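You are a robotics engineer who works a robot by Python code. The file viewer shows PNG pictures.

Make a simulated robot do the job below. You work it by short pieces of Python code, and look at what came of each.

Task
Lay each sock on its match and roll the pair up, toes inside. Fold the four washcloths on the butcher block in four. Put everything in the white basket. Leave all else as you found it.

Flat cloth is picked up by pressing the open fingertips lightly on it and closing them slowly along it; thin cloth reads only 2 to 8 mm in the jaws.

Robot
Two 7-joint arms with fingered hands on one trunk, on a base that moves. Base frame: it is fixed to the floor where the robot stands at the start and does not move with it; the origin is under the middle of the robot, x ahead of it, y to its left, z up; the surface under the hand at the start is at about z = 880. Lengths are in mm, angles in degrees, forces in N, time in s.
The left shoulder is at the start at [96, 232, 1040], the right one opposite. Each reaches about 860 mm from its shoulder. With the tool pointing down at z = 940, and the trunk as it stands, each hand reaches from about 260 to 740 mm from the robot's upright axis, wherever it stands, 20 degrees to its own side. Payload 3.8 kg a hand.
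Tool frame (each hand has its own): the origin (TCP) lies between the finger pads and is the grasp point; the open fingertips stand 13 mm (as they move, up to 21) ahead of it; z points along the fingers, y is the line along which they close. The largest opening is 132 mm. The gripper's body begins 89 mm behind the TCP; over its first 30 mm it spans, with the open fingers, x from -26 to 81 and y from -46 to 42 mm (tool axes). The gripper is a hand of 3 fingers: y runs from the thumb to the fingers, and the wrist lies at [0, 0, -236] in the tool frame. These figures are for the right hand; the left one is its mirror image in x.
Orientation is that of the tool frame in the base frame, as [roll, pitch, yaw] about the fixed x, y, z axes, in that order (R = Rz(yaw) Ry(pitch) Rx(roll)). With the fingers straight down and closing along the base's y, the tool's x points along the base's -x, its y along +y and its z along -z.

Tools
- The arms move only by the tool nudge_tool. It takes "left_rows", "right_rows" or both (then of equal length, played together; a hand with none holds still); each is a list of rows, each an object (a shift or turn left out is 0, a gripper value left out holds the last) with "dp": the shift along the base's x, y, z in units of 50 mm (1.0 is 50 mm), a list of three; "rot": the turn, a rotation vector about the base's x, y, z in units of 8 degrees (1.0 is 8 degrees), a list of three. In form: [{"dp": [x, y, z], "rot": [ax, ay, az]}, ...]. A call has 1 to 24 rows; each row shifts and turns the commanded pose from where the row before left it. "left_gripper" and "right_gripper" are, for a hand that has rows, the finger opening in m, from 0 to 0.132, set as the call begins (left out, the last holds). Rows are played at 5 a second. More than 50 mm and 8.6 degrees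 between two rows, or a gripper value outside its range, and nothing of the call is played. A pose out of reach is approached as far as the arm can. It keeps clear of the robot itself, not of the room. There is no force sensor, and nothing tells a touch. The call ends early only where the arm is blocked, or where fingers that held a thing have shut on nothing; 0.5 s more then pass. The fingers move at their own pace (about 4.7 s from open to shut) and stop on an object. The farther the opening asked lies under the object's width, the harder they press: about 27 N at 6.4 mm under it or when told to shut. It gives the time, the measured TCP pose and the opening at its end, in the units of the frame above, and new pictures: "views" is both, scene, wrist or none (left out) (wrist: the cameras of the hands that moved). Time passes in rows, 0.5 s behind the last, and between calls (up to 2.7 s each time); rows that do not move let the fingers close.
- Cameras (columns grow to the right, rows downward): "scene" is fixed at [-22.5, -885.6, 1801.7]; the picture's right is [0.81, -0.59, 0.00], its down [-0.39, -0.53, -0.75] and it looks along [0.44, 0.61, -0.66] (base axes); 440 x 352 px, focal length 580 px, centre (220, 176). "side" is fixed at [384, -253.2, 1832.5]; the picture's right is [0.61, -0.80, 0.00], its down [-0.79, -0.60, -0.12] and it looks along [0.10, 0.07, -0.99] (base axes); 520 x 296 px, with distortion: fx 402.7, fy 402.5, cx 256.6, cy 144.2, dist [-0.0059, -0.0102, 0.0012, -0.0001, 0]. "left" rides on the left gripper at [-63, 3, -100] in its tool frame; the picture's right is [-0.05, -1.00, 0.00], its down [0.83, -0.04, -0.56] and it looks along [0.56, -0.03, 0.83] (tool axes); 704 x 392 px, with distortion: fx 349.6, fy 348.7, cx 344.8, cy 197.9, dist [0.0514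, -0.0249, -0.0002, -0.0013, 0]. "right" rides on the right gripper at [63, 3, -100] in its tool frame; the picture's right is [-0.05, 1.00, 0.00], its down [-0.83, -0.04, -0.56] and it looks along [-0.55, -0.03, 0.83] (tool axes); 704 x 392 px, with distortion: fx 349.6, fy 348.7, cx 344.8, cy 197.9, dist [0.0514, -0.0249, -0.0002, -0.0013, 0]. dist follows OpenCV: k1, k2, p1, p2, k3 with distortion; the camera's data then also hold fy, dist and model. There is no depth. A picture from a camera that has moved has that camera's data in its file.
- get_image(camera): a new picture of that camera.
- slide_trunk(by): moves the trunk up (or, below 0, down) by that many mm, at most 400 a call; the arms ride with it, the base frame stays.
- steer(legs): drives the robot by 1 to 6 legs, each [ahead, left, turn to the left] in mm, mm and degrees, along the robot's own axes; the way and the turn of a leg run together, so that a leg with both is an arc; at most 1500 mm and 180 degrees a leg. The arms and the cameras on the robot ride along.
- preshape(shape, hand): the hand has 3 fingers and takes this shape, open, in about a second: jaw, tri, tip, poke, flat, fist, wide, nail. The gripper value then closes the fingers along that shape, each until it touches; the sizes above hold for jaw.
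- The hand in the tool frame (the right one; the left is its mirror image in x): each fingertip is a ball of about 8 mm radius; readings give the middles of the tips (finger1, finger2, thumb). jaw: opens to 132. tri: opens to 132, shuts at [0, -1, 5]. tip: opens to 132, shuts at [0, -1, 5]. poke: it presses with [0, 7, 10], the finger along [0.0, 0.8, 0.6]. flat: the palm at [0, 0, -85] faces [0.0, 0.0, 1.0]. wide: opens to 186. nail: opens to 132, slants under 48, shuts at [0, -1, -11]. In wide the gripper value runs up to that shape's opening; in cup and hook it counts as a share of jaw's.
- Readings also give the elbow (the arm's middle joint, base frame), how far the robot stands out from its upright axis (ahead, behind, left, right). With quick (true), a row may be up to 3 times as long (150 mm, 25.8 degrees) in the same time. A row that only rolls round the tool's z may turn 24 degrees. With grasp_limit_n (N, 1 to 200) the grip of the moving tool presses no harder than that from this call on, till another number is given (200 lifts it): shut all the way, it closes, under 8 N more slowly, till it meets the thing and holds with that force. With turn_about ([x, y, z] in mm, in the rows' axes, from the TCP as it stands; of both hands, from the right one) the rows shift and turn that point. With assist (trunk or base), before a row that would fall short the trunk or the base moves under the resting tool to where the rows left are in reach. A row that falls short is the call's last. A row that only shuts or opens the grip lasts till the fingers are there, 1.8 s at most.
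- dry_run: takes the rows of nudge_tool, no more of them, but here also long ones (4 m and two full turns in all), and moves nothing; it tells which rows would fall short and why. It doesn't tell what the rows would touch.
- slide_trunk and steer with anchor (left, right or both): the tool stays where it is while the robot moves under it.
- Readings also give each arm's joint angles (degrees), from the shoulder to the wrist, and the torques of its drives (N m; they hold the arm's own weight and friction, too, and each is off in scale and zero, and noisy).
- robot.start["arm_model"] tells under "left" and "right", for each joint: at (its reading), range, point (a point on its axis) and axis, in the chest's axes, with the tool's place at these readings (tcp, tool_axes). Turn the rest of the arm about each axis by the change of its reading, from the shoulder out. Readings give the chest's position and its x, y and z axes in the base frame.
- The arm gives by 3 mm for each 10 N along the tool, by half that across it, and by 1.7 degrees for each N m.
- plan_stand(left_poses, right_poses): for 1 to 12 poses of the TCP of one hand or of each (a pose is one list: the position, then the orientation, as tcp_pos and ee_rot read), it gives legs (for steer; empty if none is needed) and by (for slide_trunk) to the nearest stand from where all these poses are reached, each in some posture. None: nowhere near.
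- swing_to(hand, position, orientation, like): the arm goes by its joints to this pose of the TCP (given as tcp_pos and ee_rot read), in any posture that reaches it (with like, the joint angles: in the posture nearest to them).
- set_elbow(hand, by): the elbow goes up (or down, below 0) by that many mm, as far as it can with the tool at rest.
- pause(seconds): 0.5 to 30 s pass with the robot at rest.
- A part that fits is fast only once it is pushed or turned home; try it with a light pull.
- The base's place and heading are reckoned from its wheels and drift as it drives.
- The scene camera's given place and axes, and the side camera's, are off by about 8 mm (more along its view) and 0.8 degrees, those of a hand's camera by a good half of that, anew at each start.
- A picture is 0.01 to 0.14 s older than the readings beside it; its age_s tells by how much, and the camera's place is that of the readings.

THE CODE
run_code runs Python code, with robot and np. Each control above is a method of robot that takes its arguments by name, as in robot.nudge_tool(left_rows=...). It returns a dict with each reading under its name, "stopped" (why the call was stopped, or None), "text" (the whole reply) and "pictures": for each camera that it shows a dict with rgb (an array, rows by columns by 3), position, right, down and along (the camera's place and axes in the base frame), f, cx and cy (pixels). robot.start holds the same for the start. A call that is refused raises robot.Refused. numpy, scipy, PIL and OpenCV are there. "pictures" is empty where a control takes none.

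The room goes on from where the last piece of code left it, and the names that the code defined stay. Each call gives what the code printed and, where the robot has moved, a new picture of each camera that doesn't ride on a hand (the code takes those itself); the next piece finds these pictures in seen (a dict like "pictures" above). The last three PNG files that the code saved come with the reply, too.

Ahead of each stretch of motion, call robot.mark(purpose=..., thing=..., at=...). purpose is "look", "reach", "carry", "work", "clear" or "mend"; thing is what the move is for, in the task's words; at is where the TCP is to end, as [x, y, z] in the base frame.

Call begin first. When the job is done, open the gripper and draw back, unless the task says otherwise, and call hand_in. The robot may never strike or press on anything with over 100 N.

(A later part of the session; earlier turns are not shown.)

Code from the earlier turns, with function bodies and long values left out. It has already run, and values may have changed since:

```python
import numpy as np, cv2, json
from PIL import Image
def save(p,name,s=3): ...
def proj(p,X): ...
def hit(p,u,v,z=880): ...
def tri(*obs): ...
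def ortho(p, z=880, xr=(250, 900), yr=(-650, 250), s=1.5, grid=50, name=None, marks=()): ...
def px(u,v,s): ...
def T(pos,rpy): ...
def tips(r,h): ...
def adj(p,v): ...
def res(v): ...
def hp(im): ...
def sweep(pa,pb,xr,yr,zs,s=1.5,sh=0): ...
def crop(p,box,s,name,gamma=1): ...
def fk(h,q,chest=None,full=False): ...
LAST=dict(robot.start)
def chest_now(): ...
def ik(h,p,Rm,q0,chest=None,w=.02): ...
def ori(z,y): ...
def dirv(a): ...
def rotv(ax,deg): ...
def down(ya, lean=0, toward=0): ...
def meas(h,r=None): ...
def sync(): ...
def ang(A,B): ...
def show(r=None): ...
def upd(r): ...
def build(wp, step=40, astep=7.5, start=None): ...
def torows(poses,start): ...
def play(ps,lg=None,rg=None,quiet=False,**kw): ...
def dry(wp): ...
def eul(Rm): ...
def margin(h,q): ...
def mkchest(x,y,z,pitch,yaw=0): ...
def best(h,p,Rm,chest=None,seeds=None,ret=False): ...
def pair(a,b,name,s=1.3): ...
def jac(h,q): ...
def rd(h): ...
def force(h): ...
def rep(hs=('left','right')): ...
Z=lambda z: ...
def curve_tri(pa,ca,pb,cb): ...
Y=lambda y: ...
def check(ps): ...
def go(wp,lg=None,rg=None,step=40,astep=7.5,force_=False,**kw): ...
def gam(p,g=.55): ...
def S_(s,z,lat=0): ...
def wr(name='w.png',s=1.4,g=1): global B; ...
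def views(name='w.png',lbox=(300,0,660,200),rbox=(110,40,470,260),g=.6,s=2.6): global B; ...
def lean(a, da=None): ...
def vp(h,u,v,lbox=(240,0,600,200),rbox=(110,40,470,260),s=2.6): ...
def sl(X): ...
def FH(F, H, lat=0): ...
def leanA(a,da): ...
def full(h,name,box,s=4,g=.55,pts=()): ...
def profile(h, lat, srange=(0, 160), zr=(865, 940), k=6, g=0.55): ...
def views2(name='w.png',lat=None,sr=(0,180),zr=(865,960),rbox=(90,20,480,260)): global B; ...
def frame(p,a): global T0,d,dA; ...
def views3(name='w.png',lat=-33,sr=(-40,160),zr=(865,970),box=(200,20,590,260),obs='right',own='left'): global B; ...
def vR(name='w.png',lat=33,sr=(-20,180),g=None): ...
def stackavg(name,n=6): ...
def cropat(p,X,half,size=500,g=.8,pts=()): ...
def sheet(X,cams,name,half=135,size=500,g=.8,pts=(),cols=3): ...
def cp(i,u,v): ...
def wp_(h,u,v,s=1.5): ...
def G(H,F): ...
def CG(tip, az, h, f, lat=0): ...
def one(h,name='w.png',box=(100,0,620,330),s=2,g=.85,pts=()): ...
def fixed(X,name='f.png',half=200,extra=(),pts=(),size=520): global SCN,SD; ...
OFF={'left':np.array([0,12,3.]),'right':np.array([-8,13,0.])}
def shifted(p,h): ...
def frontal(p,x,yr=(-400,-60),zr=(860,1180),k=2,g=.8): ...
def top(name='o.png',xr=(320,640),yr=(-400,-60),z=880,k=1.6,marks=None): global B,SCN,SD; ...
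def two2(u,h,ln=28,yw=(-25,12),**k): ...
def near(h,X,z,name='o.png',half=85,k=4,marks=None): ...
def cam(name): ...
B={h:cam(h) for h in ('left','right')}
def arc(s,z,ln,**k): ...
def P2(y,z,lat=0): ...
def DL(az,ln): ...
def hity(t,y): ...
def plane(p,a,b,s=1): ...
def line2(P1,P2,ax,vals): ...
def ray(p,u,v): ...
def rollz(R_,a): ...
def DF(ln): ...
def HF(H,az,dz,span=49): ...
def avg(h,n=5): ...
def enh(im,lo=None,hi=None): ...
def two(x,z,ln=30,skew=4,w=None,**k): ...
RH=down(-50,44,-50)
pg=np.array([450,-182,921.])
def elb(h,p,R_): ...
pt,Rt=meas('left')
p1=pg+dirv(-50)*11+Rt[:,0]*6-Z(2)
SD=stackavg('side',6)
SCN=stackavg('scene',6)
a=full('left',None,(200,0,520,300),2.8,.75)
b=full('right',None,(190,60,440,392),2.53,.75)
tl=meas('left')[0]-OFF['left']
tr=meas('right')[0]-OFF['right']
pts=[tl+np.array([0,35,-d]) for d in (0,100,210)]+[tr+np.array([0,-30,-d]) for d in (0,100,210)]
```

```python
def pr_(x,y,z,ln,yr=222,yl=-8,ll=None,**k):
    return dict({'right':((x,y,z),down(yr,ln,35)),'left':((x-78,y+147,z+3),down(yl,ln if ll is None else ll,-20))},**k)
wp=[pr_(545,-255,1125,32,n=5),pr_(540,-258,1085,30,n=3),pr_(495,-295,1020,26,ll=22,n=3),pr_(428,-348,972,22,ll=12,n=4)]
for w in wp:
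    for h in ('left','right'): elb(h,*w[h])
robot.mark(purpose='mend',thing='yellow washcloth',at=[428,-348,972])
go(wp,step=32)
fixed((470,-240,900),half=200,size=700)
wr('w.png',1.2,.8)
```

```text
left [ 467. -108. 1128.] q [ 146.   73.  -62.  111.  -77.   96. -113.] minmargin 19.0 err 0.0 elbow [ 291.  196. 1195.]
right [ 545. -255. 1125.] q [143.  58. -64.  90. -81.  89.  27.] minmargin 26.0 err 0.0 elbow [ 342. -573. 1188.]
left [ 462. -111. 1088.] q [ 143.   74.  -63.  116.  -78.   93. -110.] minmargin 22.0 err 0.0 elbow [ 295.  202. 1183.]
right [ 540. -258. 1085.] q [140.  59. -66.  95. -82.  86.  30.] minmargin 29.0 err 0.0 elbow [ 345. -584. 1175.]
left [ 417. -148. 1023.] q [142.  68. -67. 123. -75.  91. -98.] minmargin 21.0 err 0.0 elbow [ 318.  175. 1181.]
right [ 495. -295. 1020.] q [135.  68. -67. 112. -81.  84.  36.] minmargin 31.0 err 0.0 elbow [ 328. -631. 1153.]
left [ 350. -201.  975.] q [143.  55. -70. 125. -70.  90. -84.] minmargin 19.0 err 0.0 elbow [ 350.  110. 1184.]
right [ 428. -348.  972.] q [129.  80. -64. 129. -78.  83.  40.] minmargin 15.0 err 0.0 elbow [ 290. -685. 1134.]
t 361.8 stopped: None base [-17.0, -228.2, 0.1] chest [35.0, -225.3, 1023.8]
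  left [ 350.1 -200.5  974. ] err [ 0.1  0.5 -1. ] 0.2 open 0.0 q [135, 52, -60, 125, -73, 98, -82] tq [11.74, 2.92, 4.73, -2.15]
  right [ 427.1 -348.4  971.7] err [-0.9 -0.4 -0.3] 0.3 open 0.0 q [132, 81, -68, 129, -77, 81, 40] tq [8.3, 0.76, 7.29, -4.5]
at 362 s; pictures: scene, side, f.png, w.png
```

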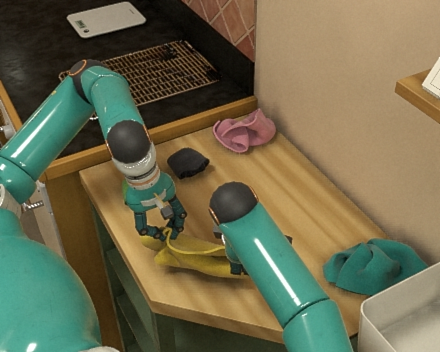

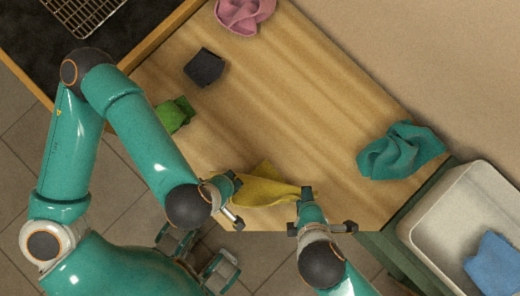

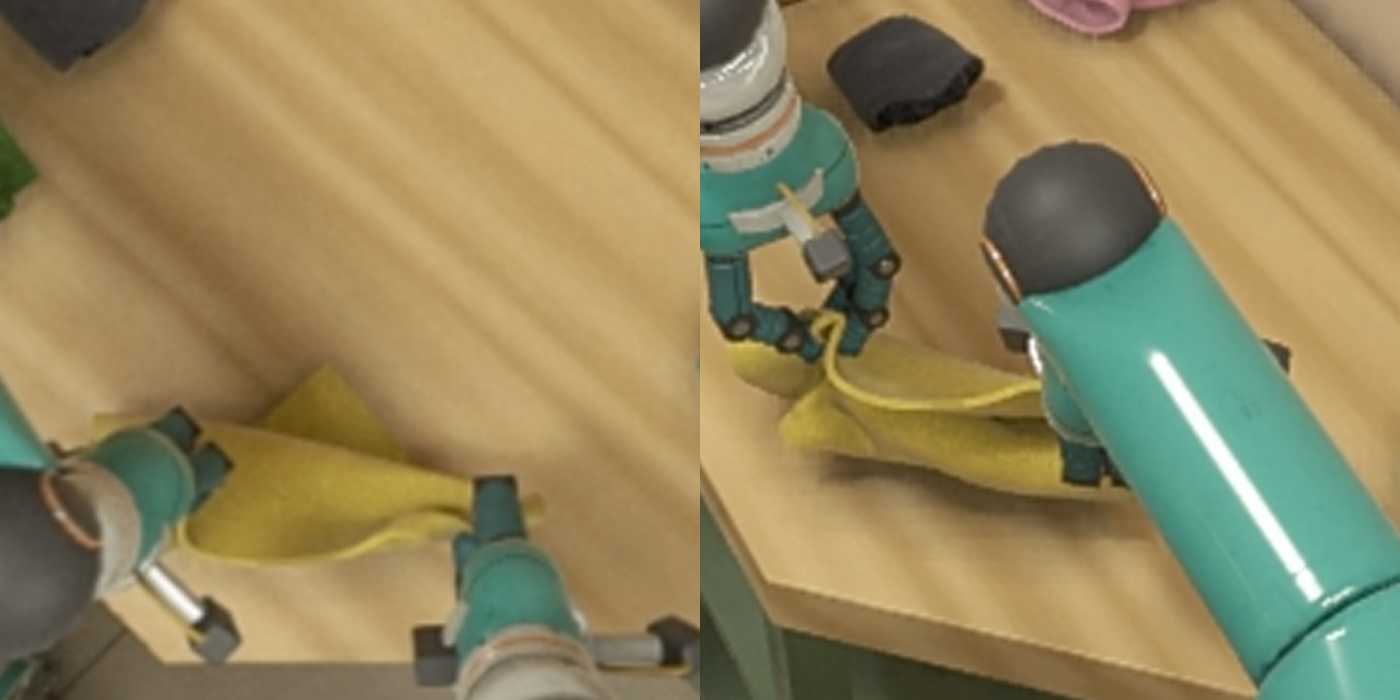

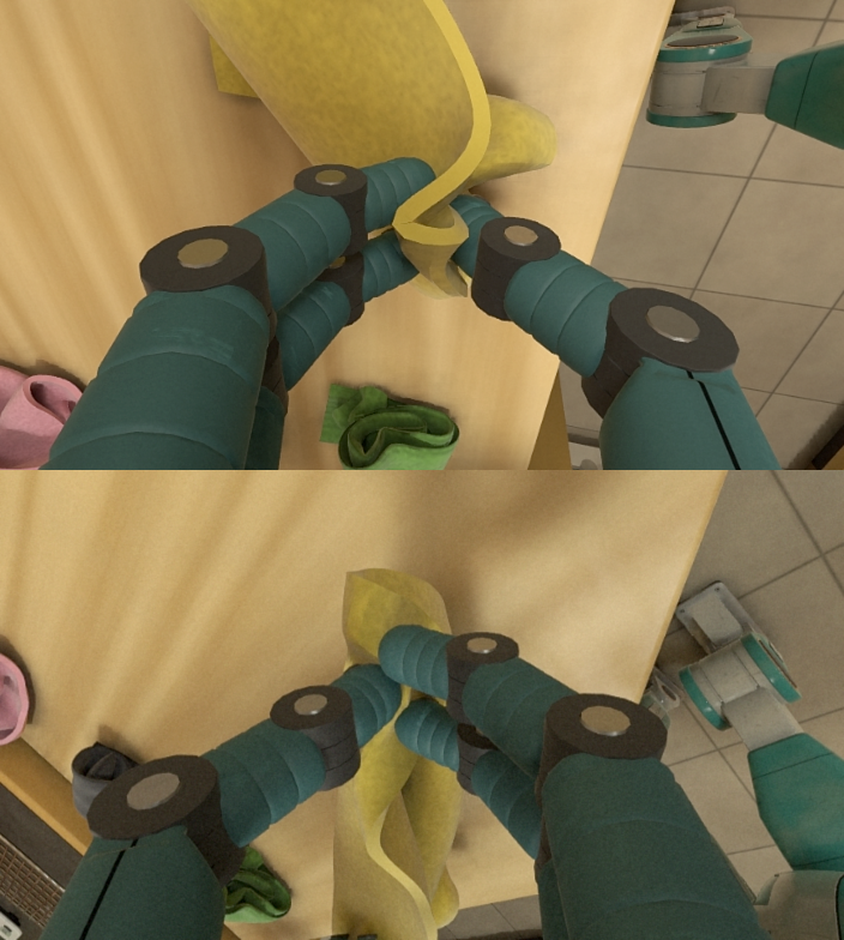

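```python
robot.mark(purpose='mend',thing='yellow washcloth',at=[440,-228,975])
go([{'left':((340,-188,945),down(-8,8,-20)),'right':((422,-345,965),None),'n':3},{'left':((338,-184,940),None),'n':4},{'left':((345,-165,1000),down(0,5,-20)),'n':2},
    {'left':((440,-225,985),down(30)),'right':((438,-385,985),down(225,24,45)),'n':5}],lg=30,grasp_limit_n=25)
print(np.round(LAST['right_fingertips'],1))
fixed((430,-260,900),half=160,size=700)
wr('w.png',1.2,.8)
```

```text
t 365.6 stopped: None base [-17.0, -228.3, 0.1] chest [35.4, -225.2, 1022.8]
  left [ 441.  -224.5  984.3] err [ 1.   0.5 -0.7] 0.3 open 30.3 q [137, 44, -68, 94, -69, 103, -66] tq [14.33, 4.15, 4.93, -1.48]
  right [ 437.6 -385.3  985.1] err [-0.4 -0.3  0.1] 0.2 open 0.0 q [129, 89, -65, 126, -71, 79, 25] tq [8.06, 0.99, 7.8, -3.97]
[[ 12.3   2.7   4.5]
 [-11.4   6.9   5.1]
 [  0.5  -7.8   4.5]]
at 366 s; pictures: scene, side, f.png, w.png
```

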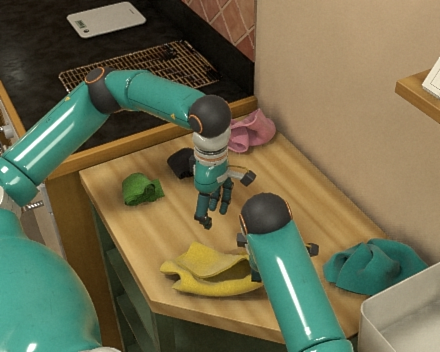

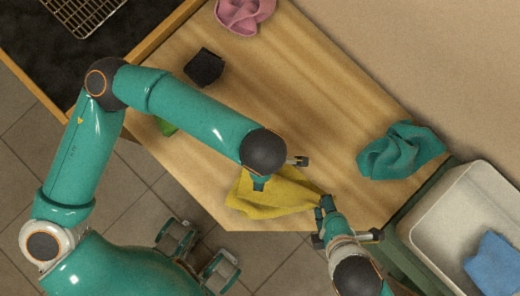

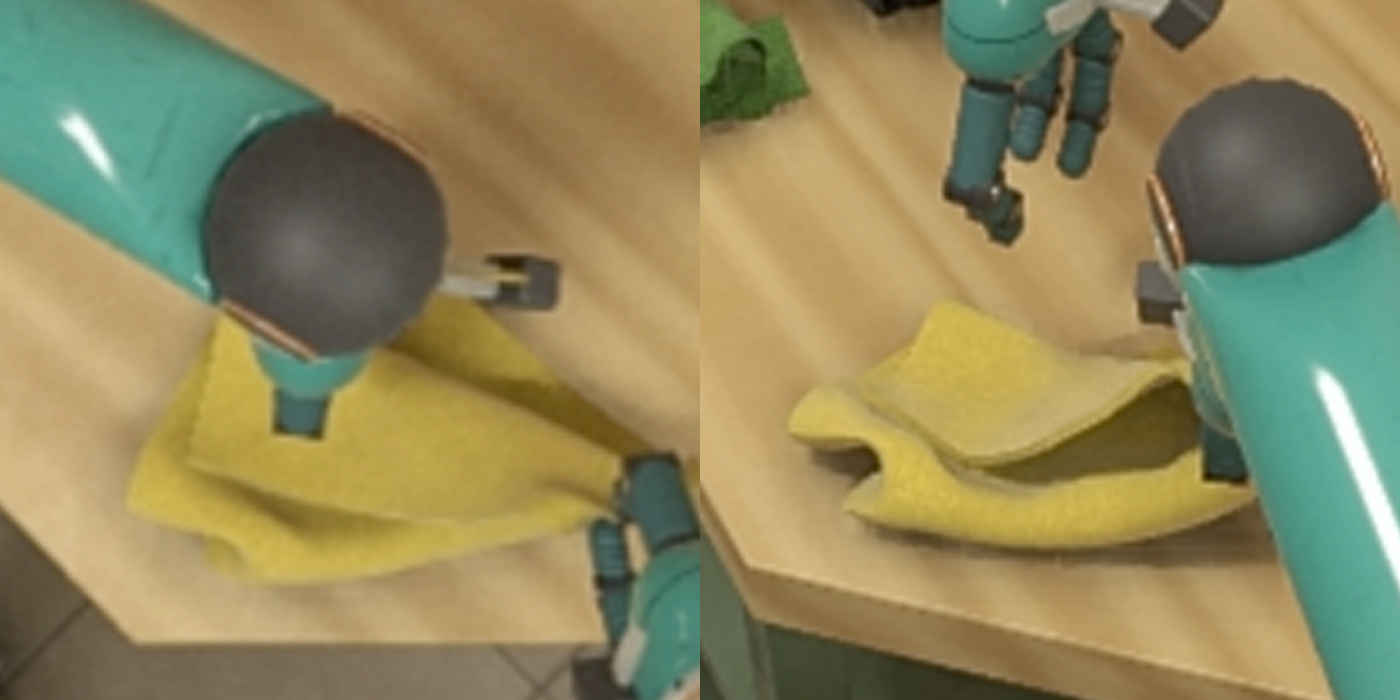

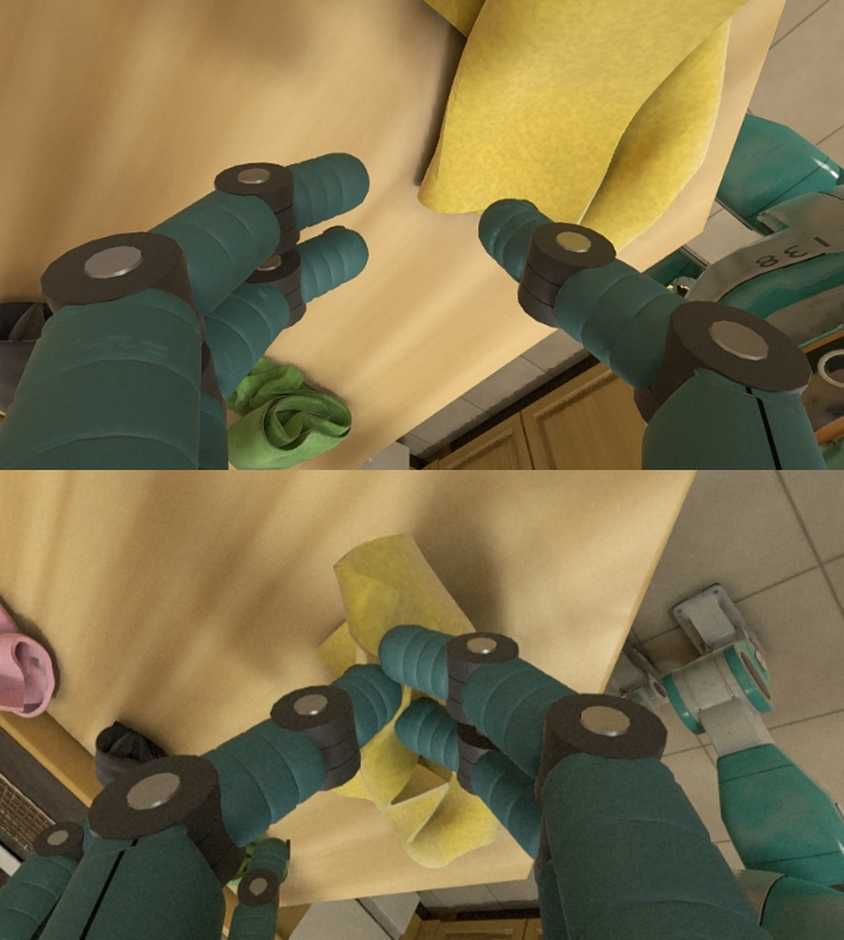

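```python
avg('left');avg('right');SD=stackavg('side',6);SCN=stackavg('scene',4)
Image.fromarray(np.hstack([ortho(q,881,(300,520),(-400,-170),2.7,grid=20) for q in (SD,shifted(B['left'],'left'),shifted(B['right'],'right'))])).save('a.png')
print(hit(B['right'],316/1.2,180/1.2,878)-OFF['right'])
```

```text
[ 488.85629765 -279.19339579  878.        ]
at 366 s; pictures: a.png
```

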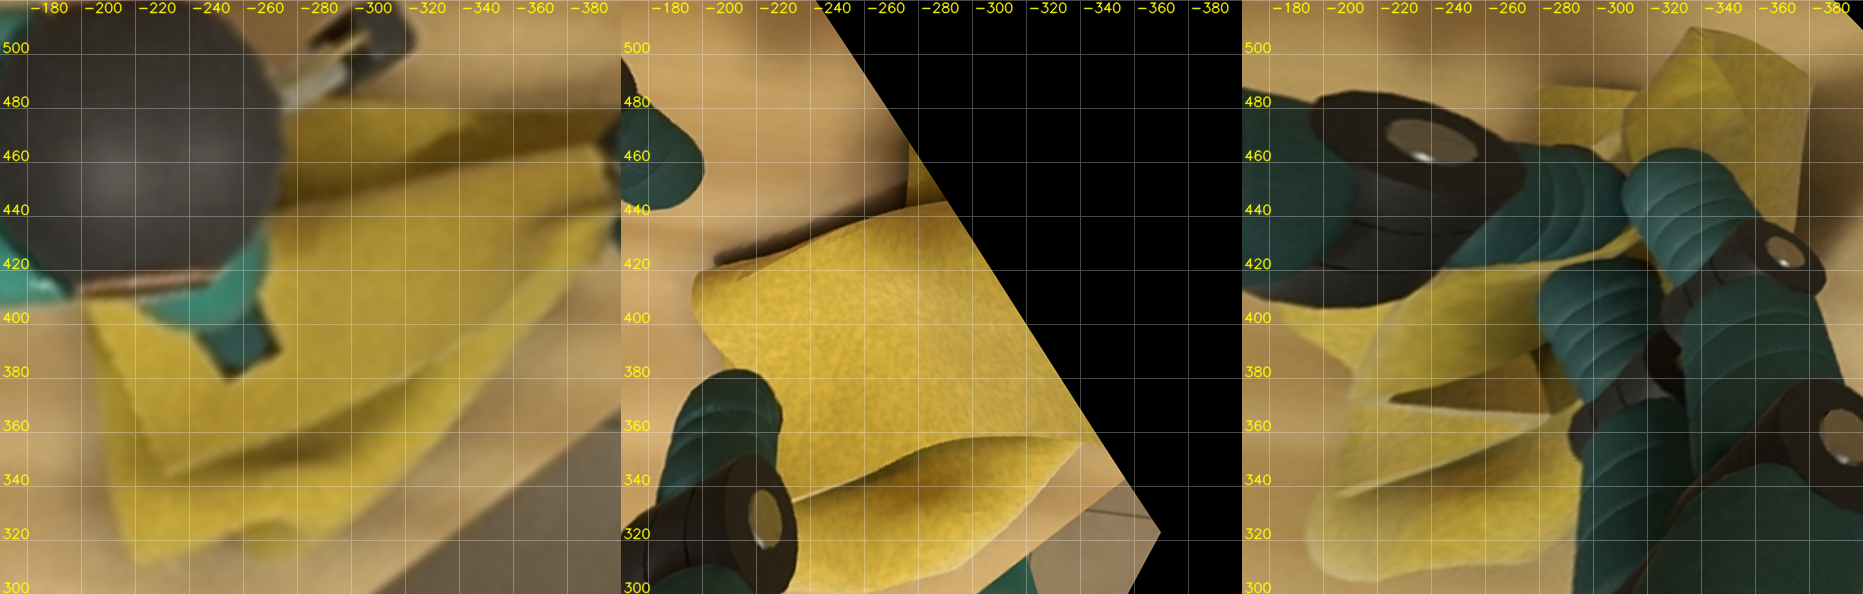

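```python
Fp=np.array([472,-279,888.]);Hp=Fp+46*dirv(240)
(pg,Rg),op=G(Hp,Fp)
robot.mark(purpose='reach',thing='yellow washcloth',at=list(pg))
go([{'left':((464,-275,970),down(50)),'right':((408,-388,988),down(230,24,50)),'n':3},{'left':(pg+Z(22),Rg),'n':2}])
one('left','w.png',(0,0,704,392),1.8,.8,pts=[t-Z(31) for t in tips(LAST,'left')])
```

```text
t 367.3 stopped: None base [-17.0, -228.2, 0.1] chest [34.9, -225.1, 1024.3]
  left [ 461.2 -298.   913.4] err [ 0.2  0.1 -1.1] 0.4 open 30.3 q [135, 32, -77, 84, -74, 94, -38] tq [15.45, 4.78, 5.31, -0.96]
  right [ 407.4 -387.8  988. ] err [-0.6  0.2  0. ] 0.1 open 0.0 q [131, 93, -66, 130, -67, 78, 21] tq [6.66, 0.26, 7.32, -4.2]
at 367 s; pictures: scene, side, w.png
```

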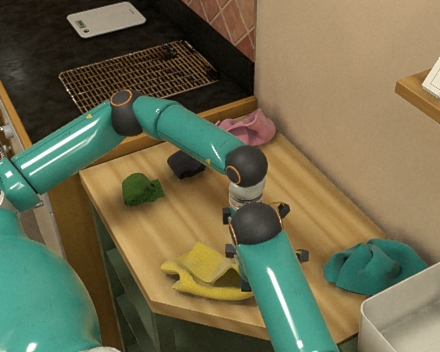

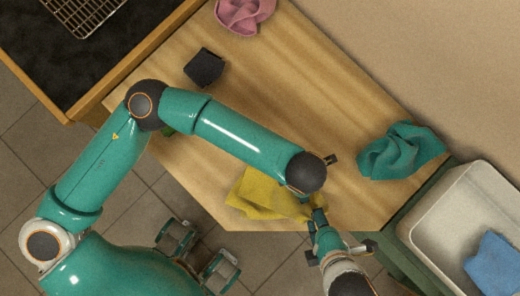

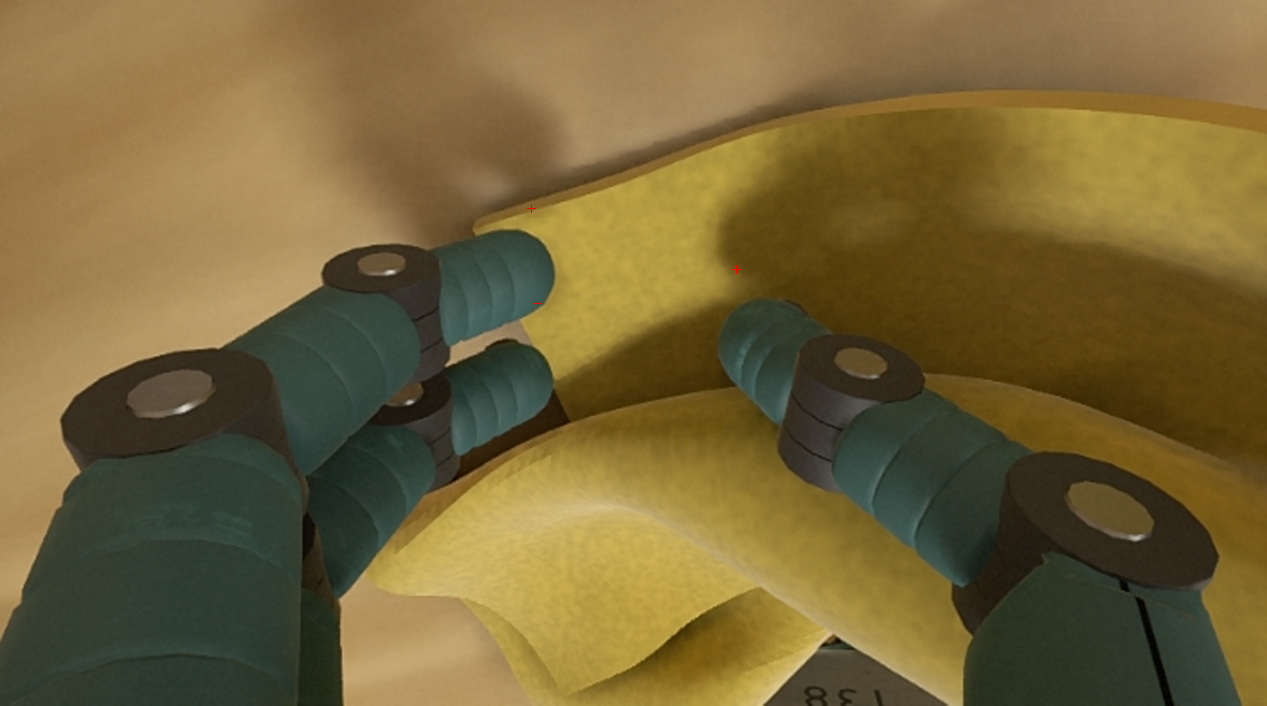

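```python
pg=pg+Rg[:,0]*2.5-Rg[:,1]*1
go([{'left':(pg,Rg),'n':2}],quiet=True);print(tips(LAST,'left').round(1))
if tips(LAST,'left')[:,2].mean()<890.3: pg=pg-Z(1.5)
go([{'left':(pg,Rg),'n':8}],lg=0,grasp_limit_n=25)
print(np.round(LAST['left_fingertips'],1))
one('left','w.png',(0,0,704,392),1.6,.8)
```

```text
[[ 481.5 -282.8  891.4]
 [ 459.9 -271.2  891. ]
 [ 447.3 -318.1  892.5]]
t 371.8 stopped: None base [-17.0, -228.2, 0.1] chest [34.5, -224.9, 1024.3]
  left [ 458.8 -297.5  895.4] err [0.5 0.2 2.9] 0.2 open 2.4 q [134, 32, -78, 86, -76, 92, -37] tq [12.88, 2.88, 3.22, -0.83]
  right [ 407.1 -387.8  988.1] err [-0.9  0.2  0.1] 0.1 open 0.0 q [131, 93, -66, 130, -67, 78, 21] tq [6.96, 0.47, 7.23, -4.07]
[[-11.9   4.2   4.3]
 [ 13.1   4.8   5. ]
 [  0.1 -11.    3. ]]
at 372 s; pictures: scene, side, w.png
```

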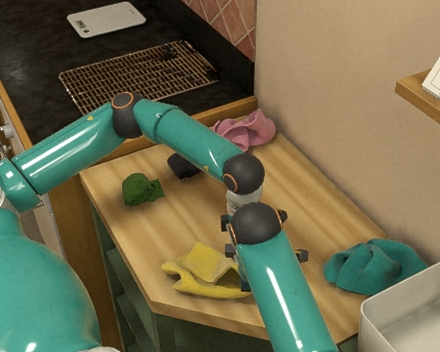

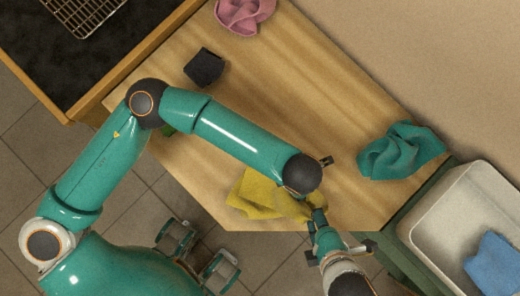

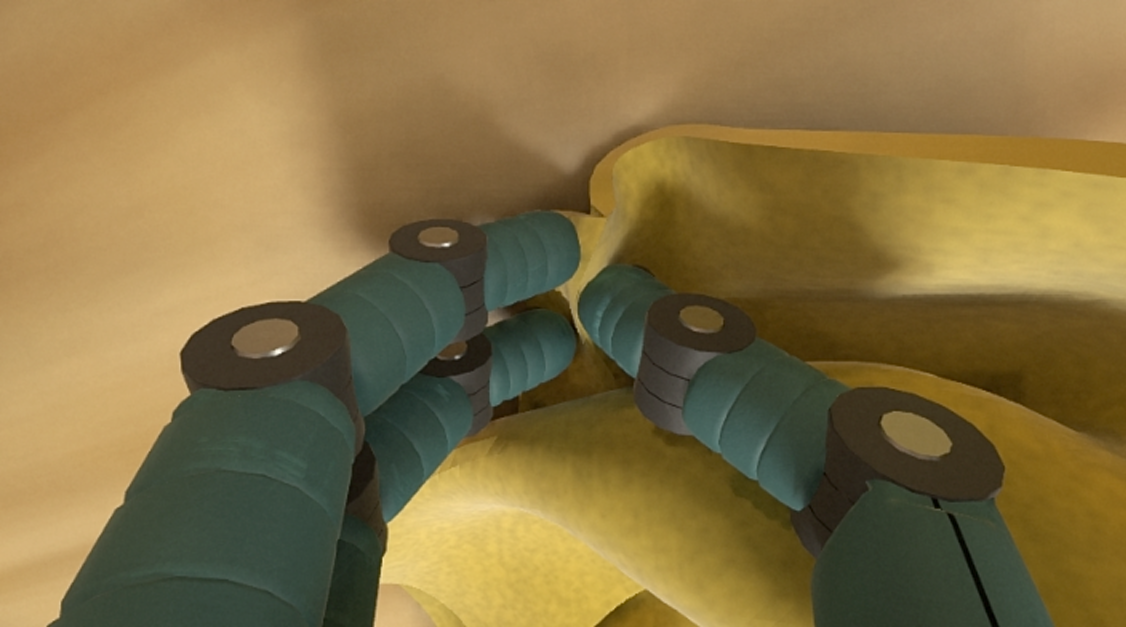

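```python
YW=[55,315];TW=[0,0];hw=84;yc=-240
robot.mark(purpose='work',thing='yellow washcloth',at=[551,-324,1128])
go([{'left':((470,-290,920),down(60,2,0)),'n':2},{'left':((505,-262,975),down(60,10,0)),'right':((415,-382,1000),down(238,22,40))},{'left':((540,-215,1060),down(58,20,0)),'right':((460,-355,1060),down(272,24,20))},two(555,1128,26)],step=32)
print(np.round(LAST['left_fingertips'],1),np.round(LAST['right_fingertips'],1),LAST['left_elbow'])
fixed((555,-250,1020),half=200,size=700)
wr('w.png',1.2,.8)
```

```text
t 376.1 stopped: None base [-17.0, -228.2, 0.1] chest [35.4, -225.2, 1023.7]
  left [ 559.6 -155.4 1130.4] err [ 0.6  0.6 -0.6] 0.3 open 0.3 q [151, 52, -73, 81, -84, 102, -63] tq [14.29, 1.87, 4.34, -2.04]
  right [ 550.1 -324.3 1127.8] err [-0.9 -0.3 -0.2] 0.3 open 0.0 q [147, 57, -67, 86, -86, 105, -72] tq [11.24, 1.76, 7.65, -2.48]
[[-12.5   5.5   4.6]
 [ 12.   -4.5  -0.4]
 [ -0.1  -8.2   1.4]] [[ 12.3   2.7   4.5]
 [-11.4   6.9   5.1]
 [  0.   -6.6   4.1]] [339.2, 88.0, 1215.9]
at 377 s; pictures: scene, side, f.png, w.png
```

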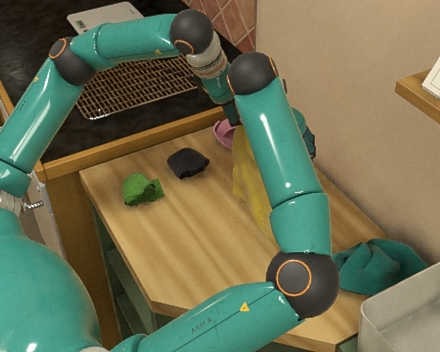

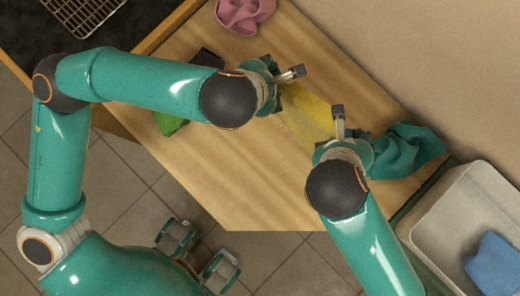

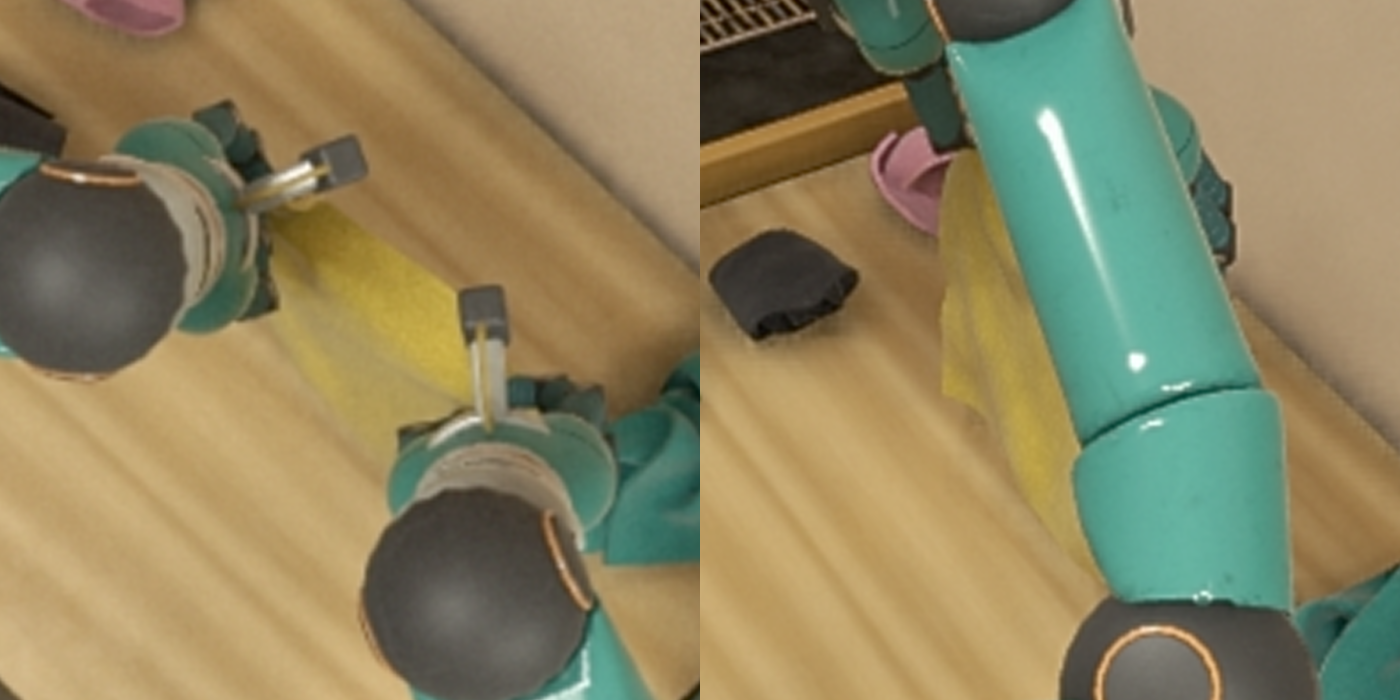

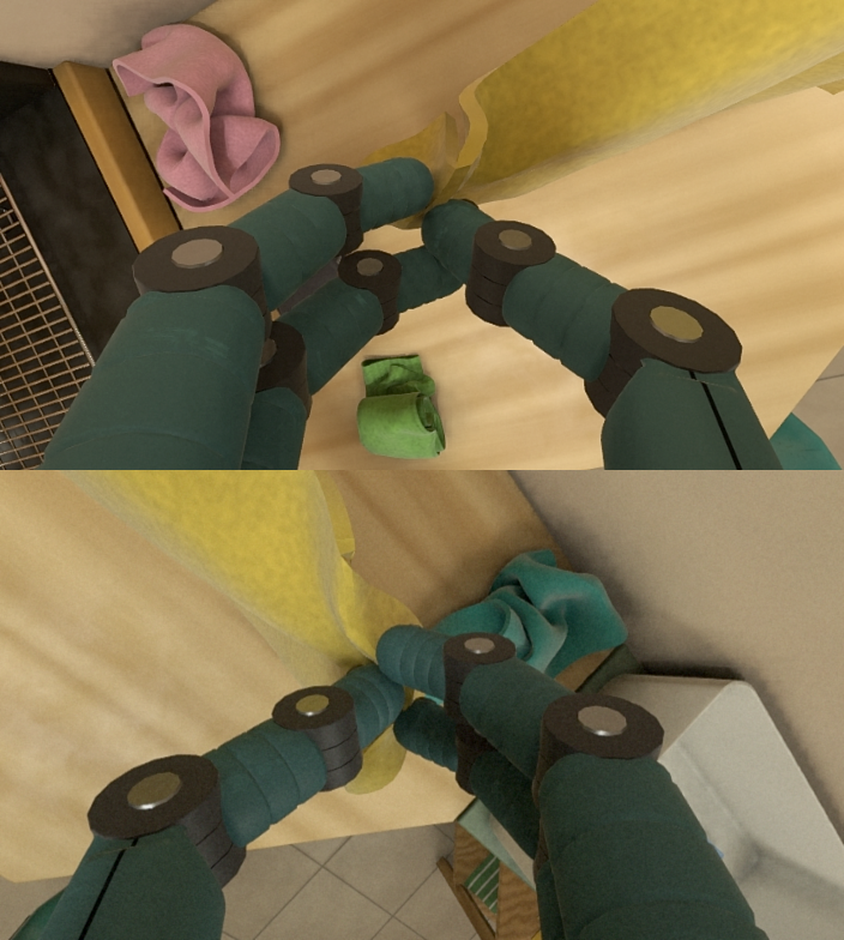

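```python
hw=82
robot.mark(purpose='work',thing='yellow washcloth',at=[452,-322,1005])
go([two(574,1110,24,n=2),two(545,1085,22,n=2),two(503,1047,18,n=2),two(456,1005,14,n=3)],step=32)
print(np.round(LAST['left_fingertips'],1),np.round(LAST['right_fingertips'],1))
top('o.png',xr=(400,620),yr=(-400,-90),z=880,k=2.05)
wr('w.png',1.2,.8)
```

```text
t 379.3 stopped: None base [-17.0, -228.2, 0.1] chest [35.3, -225.2, 1023.4]
  left [ 460.2 -157.7 1006.7] err [ 0.2  0.3 -1.3] 0.1 open 0.3 q [141, 59, -72, 108, -75, 97, -43] tq [12.94, 2.11, 4.96, -2.51]
  right [ 450.5 -322.1 1004.9] err [-1.5 -0.1 -0.1] 0.3 open 0.0 q [137, 63, -67, 112, -76, 100, -53] tq [10.51, 1.18, 7.85, -3.33]
[[-12.5   5.5   4.6]
 [ 12.   -4.5  -0.4]
 [ -0.1  -8.2   1.4]] [[ 12.3   2.7   4.5]
 [-11.4   6.9   5.1]
 [  0.   -6.6   4.1]]
at 379 s; pictures: scene, side, o.png, w.png
```

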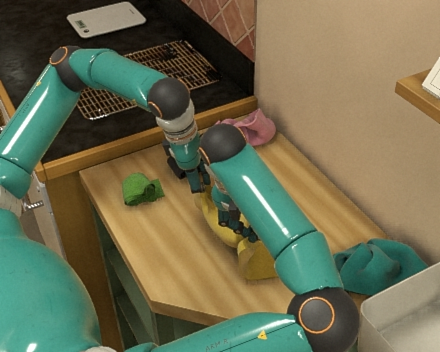

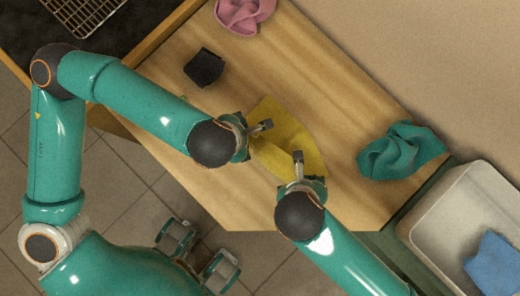

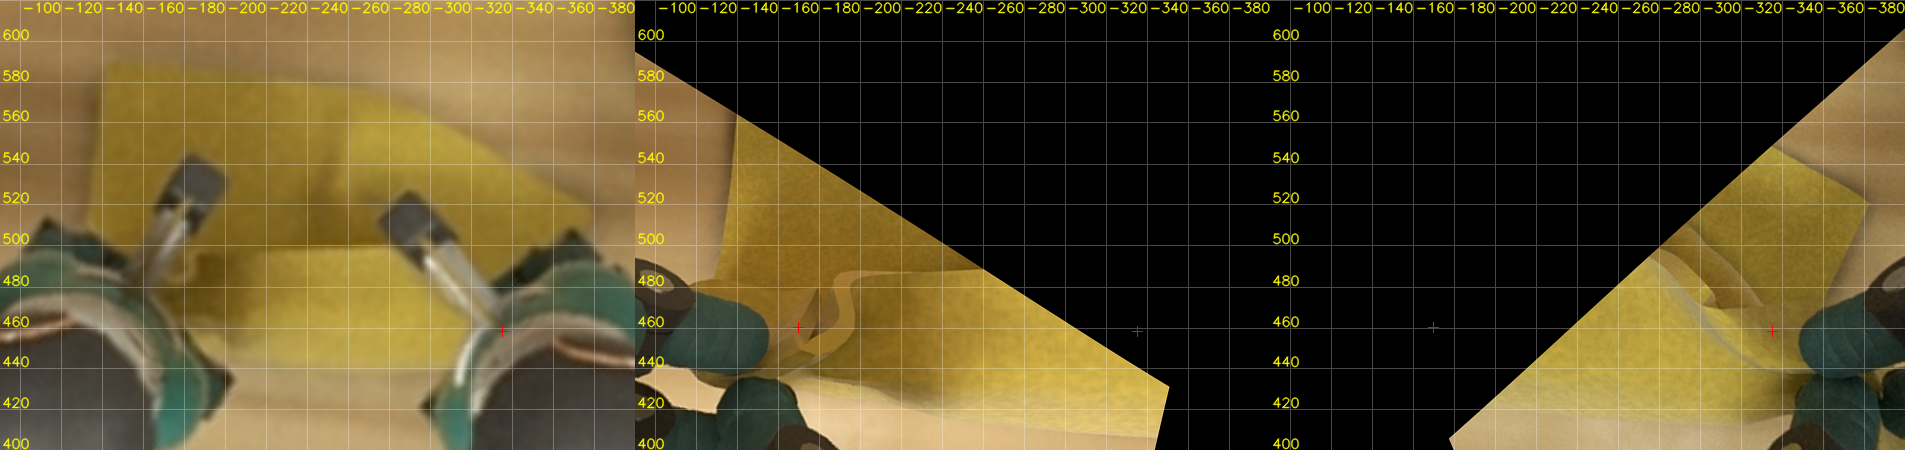

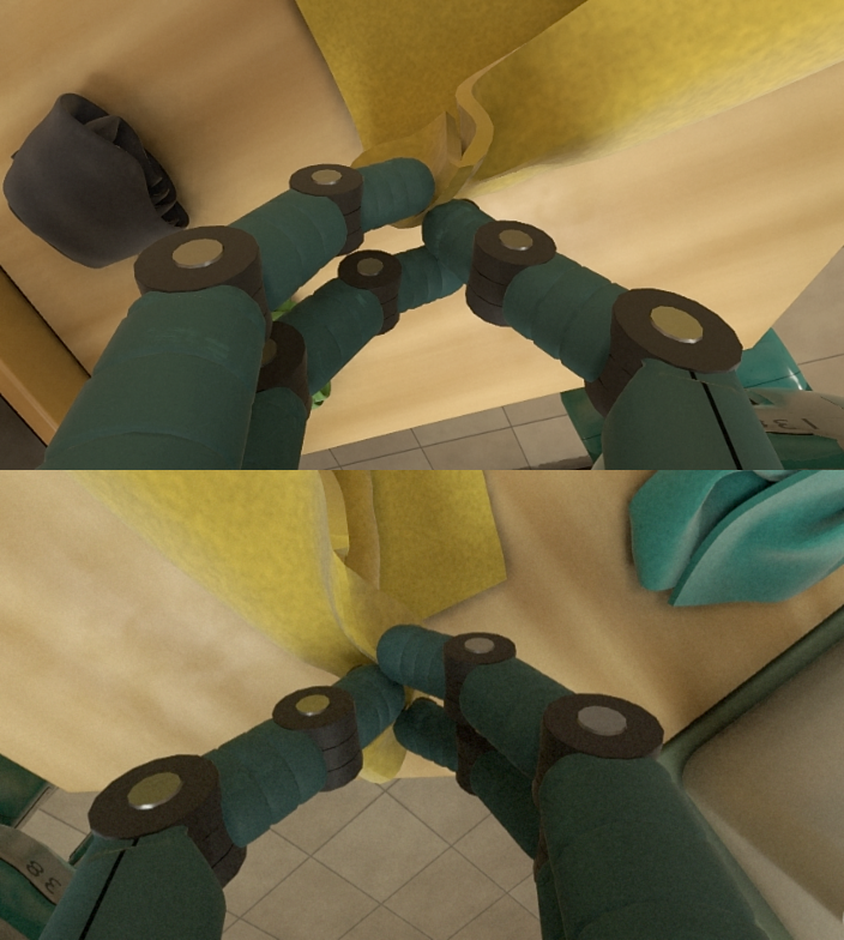

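```python
hw=84
robot.mark(purpose='work',thing='yellow washcloth',at=[385,-324,1000])
go([two(398,1000,10,skew=14,n=4)],step=32)
print(np.round(LAST['left_fingertips'],1),np.round(LAST['right_fingertips'],1))
top('o.png',xr=(360,600),yr=(-400,-90),z=880,k=2.05)
fixed((470,-260,900),half=170,size=700)
```

```text
t 380.6 stopped: None base [-17.0, -228.2, 0.1] chest [35.4, -225.2, 1023.4]
  left [ 412.5 -155.3 1002.2] err [ 0.5  0.7 -0.8] 0.1 open 0.3 q [142, 60, -70, 114, -69, 98, -37] tq [12.23, 2.33, 4.47, -2.49]
  right [ 382.6 -324.  1000.4] err [-1.4  0.   0.4] 0.2 open 0.0 q [138, 65, -64, 122, -67, 101, -44] tq [9.37, 0.96, 7.22, -4.12]
[[-12.7   6.1   4.2]
 [ 12.   -4.5  -0.4]
 [ -0.1  -8.2   1.4]] [[ 12.3   2.7   4.5]
 [-11.4   6.9   5.1]
 [  0.   -6.6   4.1]]
at 381 s; pictures: scene, side, o.png, f.png
```

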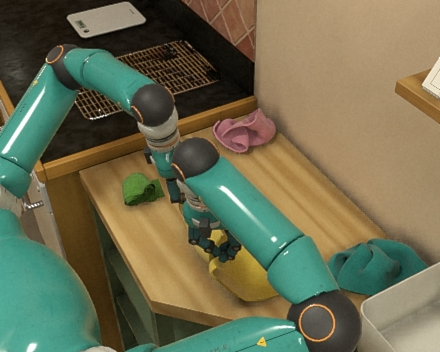

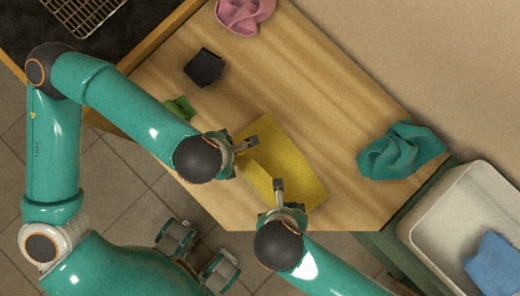

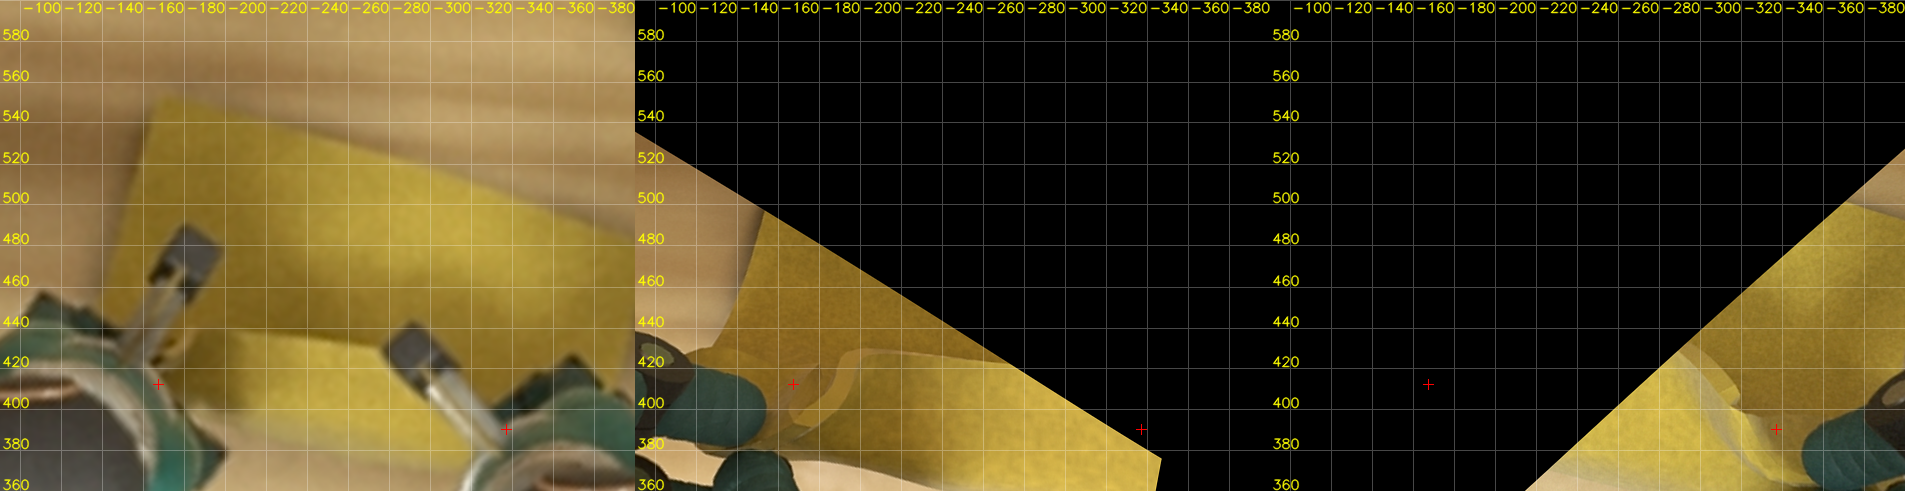

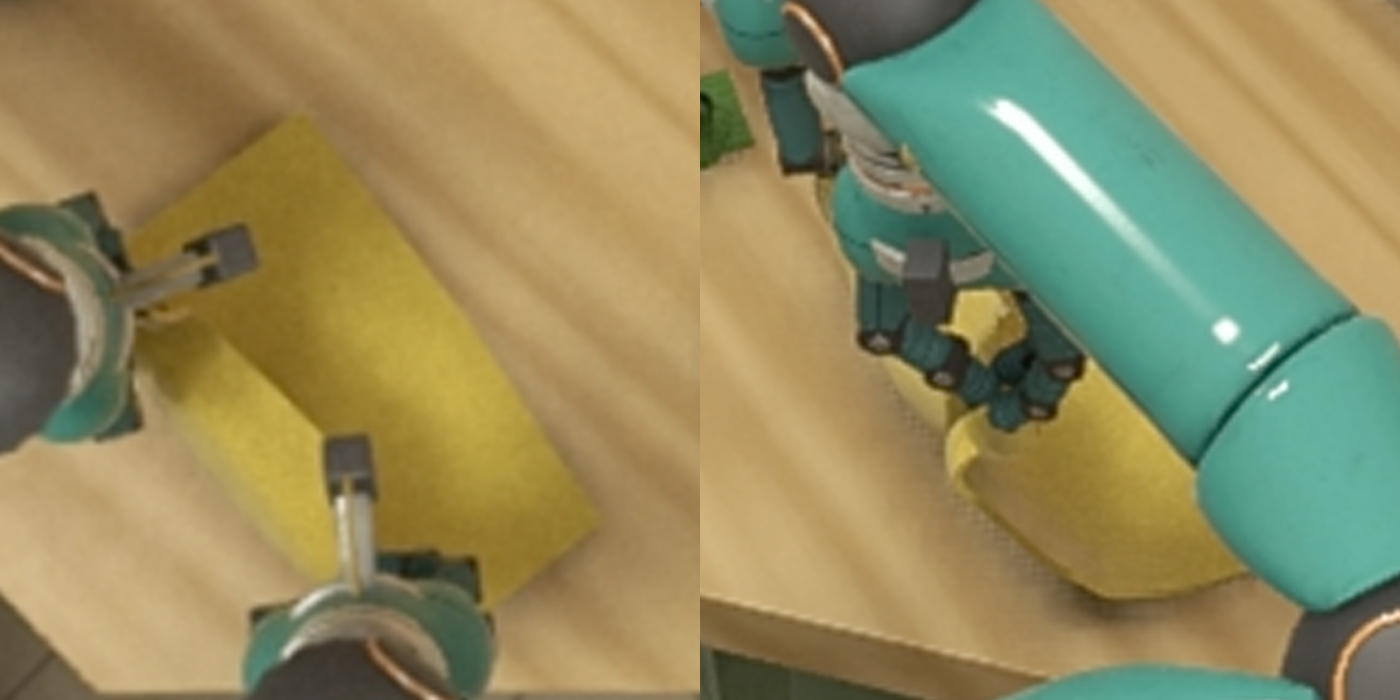

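```python
cL=hit(*cp(0,303,113),880);cR=hit(*cp(0,601,522),880);print(cL.round(),cR.round(),np.linalg.norm(cL-cR))
e_=(cL-cR)/np.linalg.norm(cL-cR);u_=np.array([-e_[1],e_[0],0]);azE=np.degrees(np.arctan2(e_[1],e_[0]));print(azE,u_)
tL=cL+u_*30-e_*45+OFF['left'];tR=cR+u_*36+e_*37+OFF['right'];tL[2]=880;tR[2]=876;print(tL,tR,np.linalg.norm(tL-tR-OFF['left']+OFF['right']))
def two2(u,h,ln=15,**k):
    d=azE-90
    return dict({'left':(tL+u*u_+Z(h),down(YW[0]+d,ln,d)),'right':(tR+u*u_+Z(h),down(YW[1]+d,ln,d))},**k)
robot.mark(purpose='work',thing='yellow washcloth',at=list(tR+Z(25)))
go([two2(85,104,12,n=2),two2(50,84,15,n=2),two2(18,56,18,n=2),two2(-7,38,20,n=2),two2(0,25,20,n=2)],step=32)
print(np.round(LAST['left_fingertips'],1),np.round(LAST['right_fingertips'],1))
fixed((470,-280,900),half=170,size=700)
wr('w.png',1.3,.8)
```

```text
[ 553. -170.  880.] [ 478. -409.  880.] 250.20947484032195
72.62172309136419 [-0.95435364  0.29867898  0.        ]
[ 510.92630375 -192.04883163  880.        ] [ 446.95954744 -349.78808202  876.        ] 168.31942082260417
t 383.3 stopped: None base [-17.0, -228.2, 0.1] chest [35.4, -225.1, 1023.9]
  left [ 511.6 -191.8  904.6] err [ 0.7  0.2 -0.4] 0.3 open 0.3 q [128, 55, -76, 110, -94, 83, -57] tq [14.04, 2.68, 5.3, -1.24]
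  right [ 445.5 -349.7  901.1] err [-1.5  0.1  0.1] 0.2 open 0.0 q [130, 65, -76, 127, -91, 94, -27] tq [9.92, 1.56, 7.68, -2.08]
[[-12.    5.8   4. ]
 [ 12.   -4.5  -0.4]
 [ -0.1  -8.2   1.4]] [[ 12.3   2.7   4.5]
 [-11.4   6.9   5.1]
 [  0.   -6.6   4.1]]
at 383 s; pictures: scene, side, f.png, w.png
```

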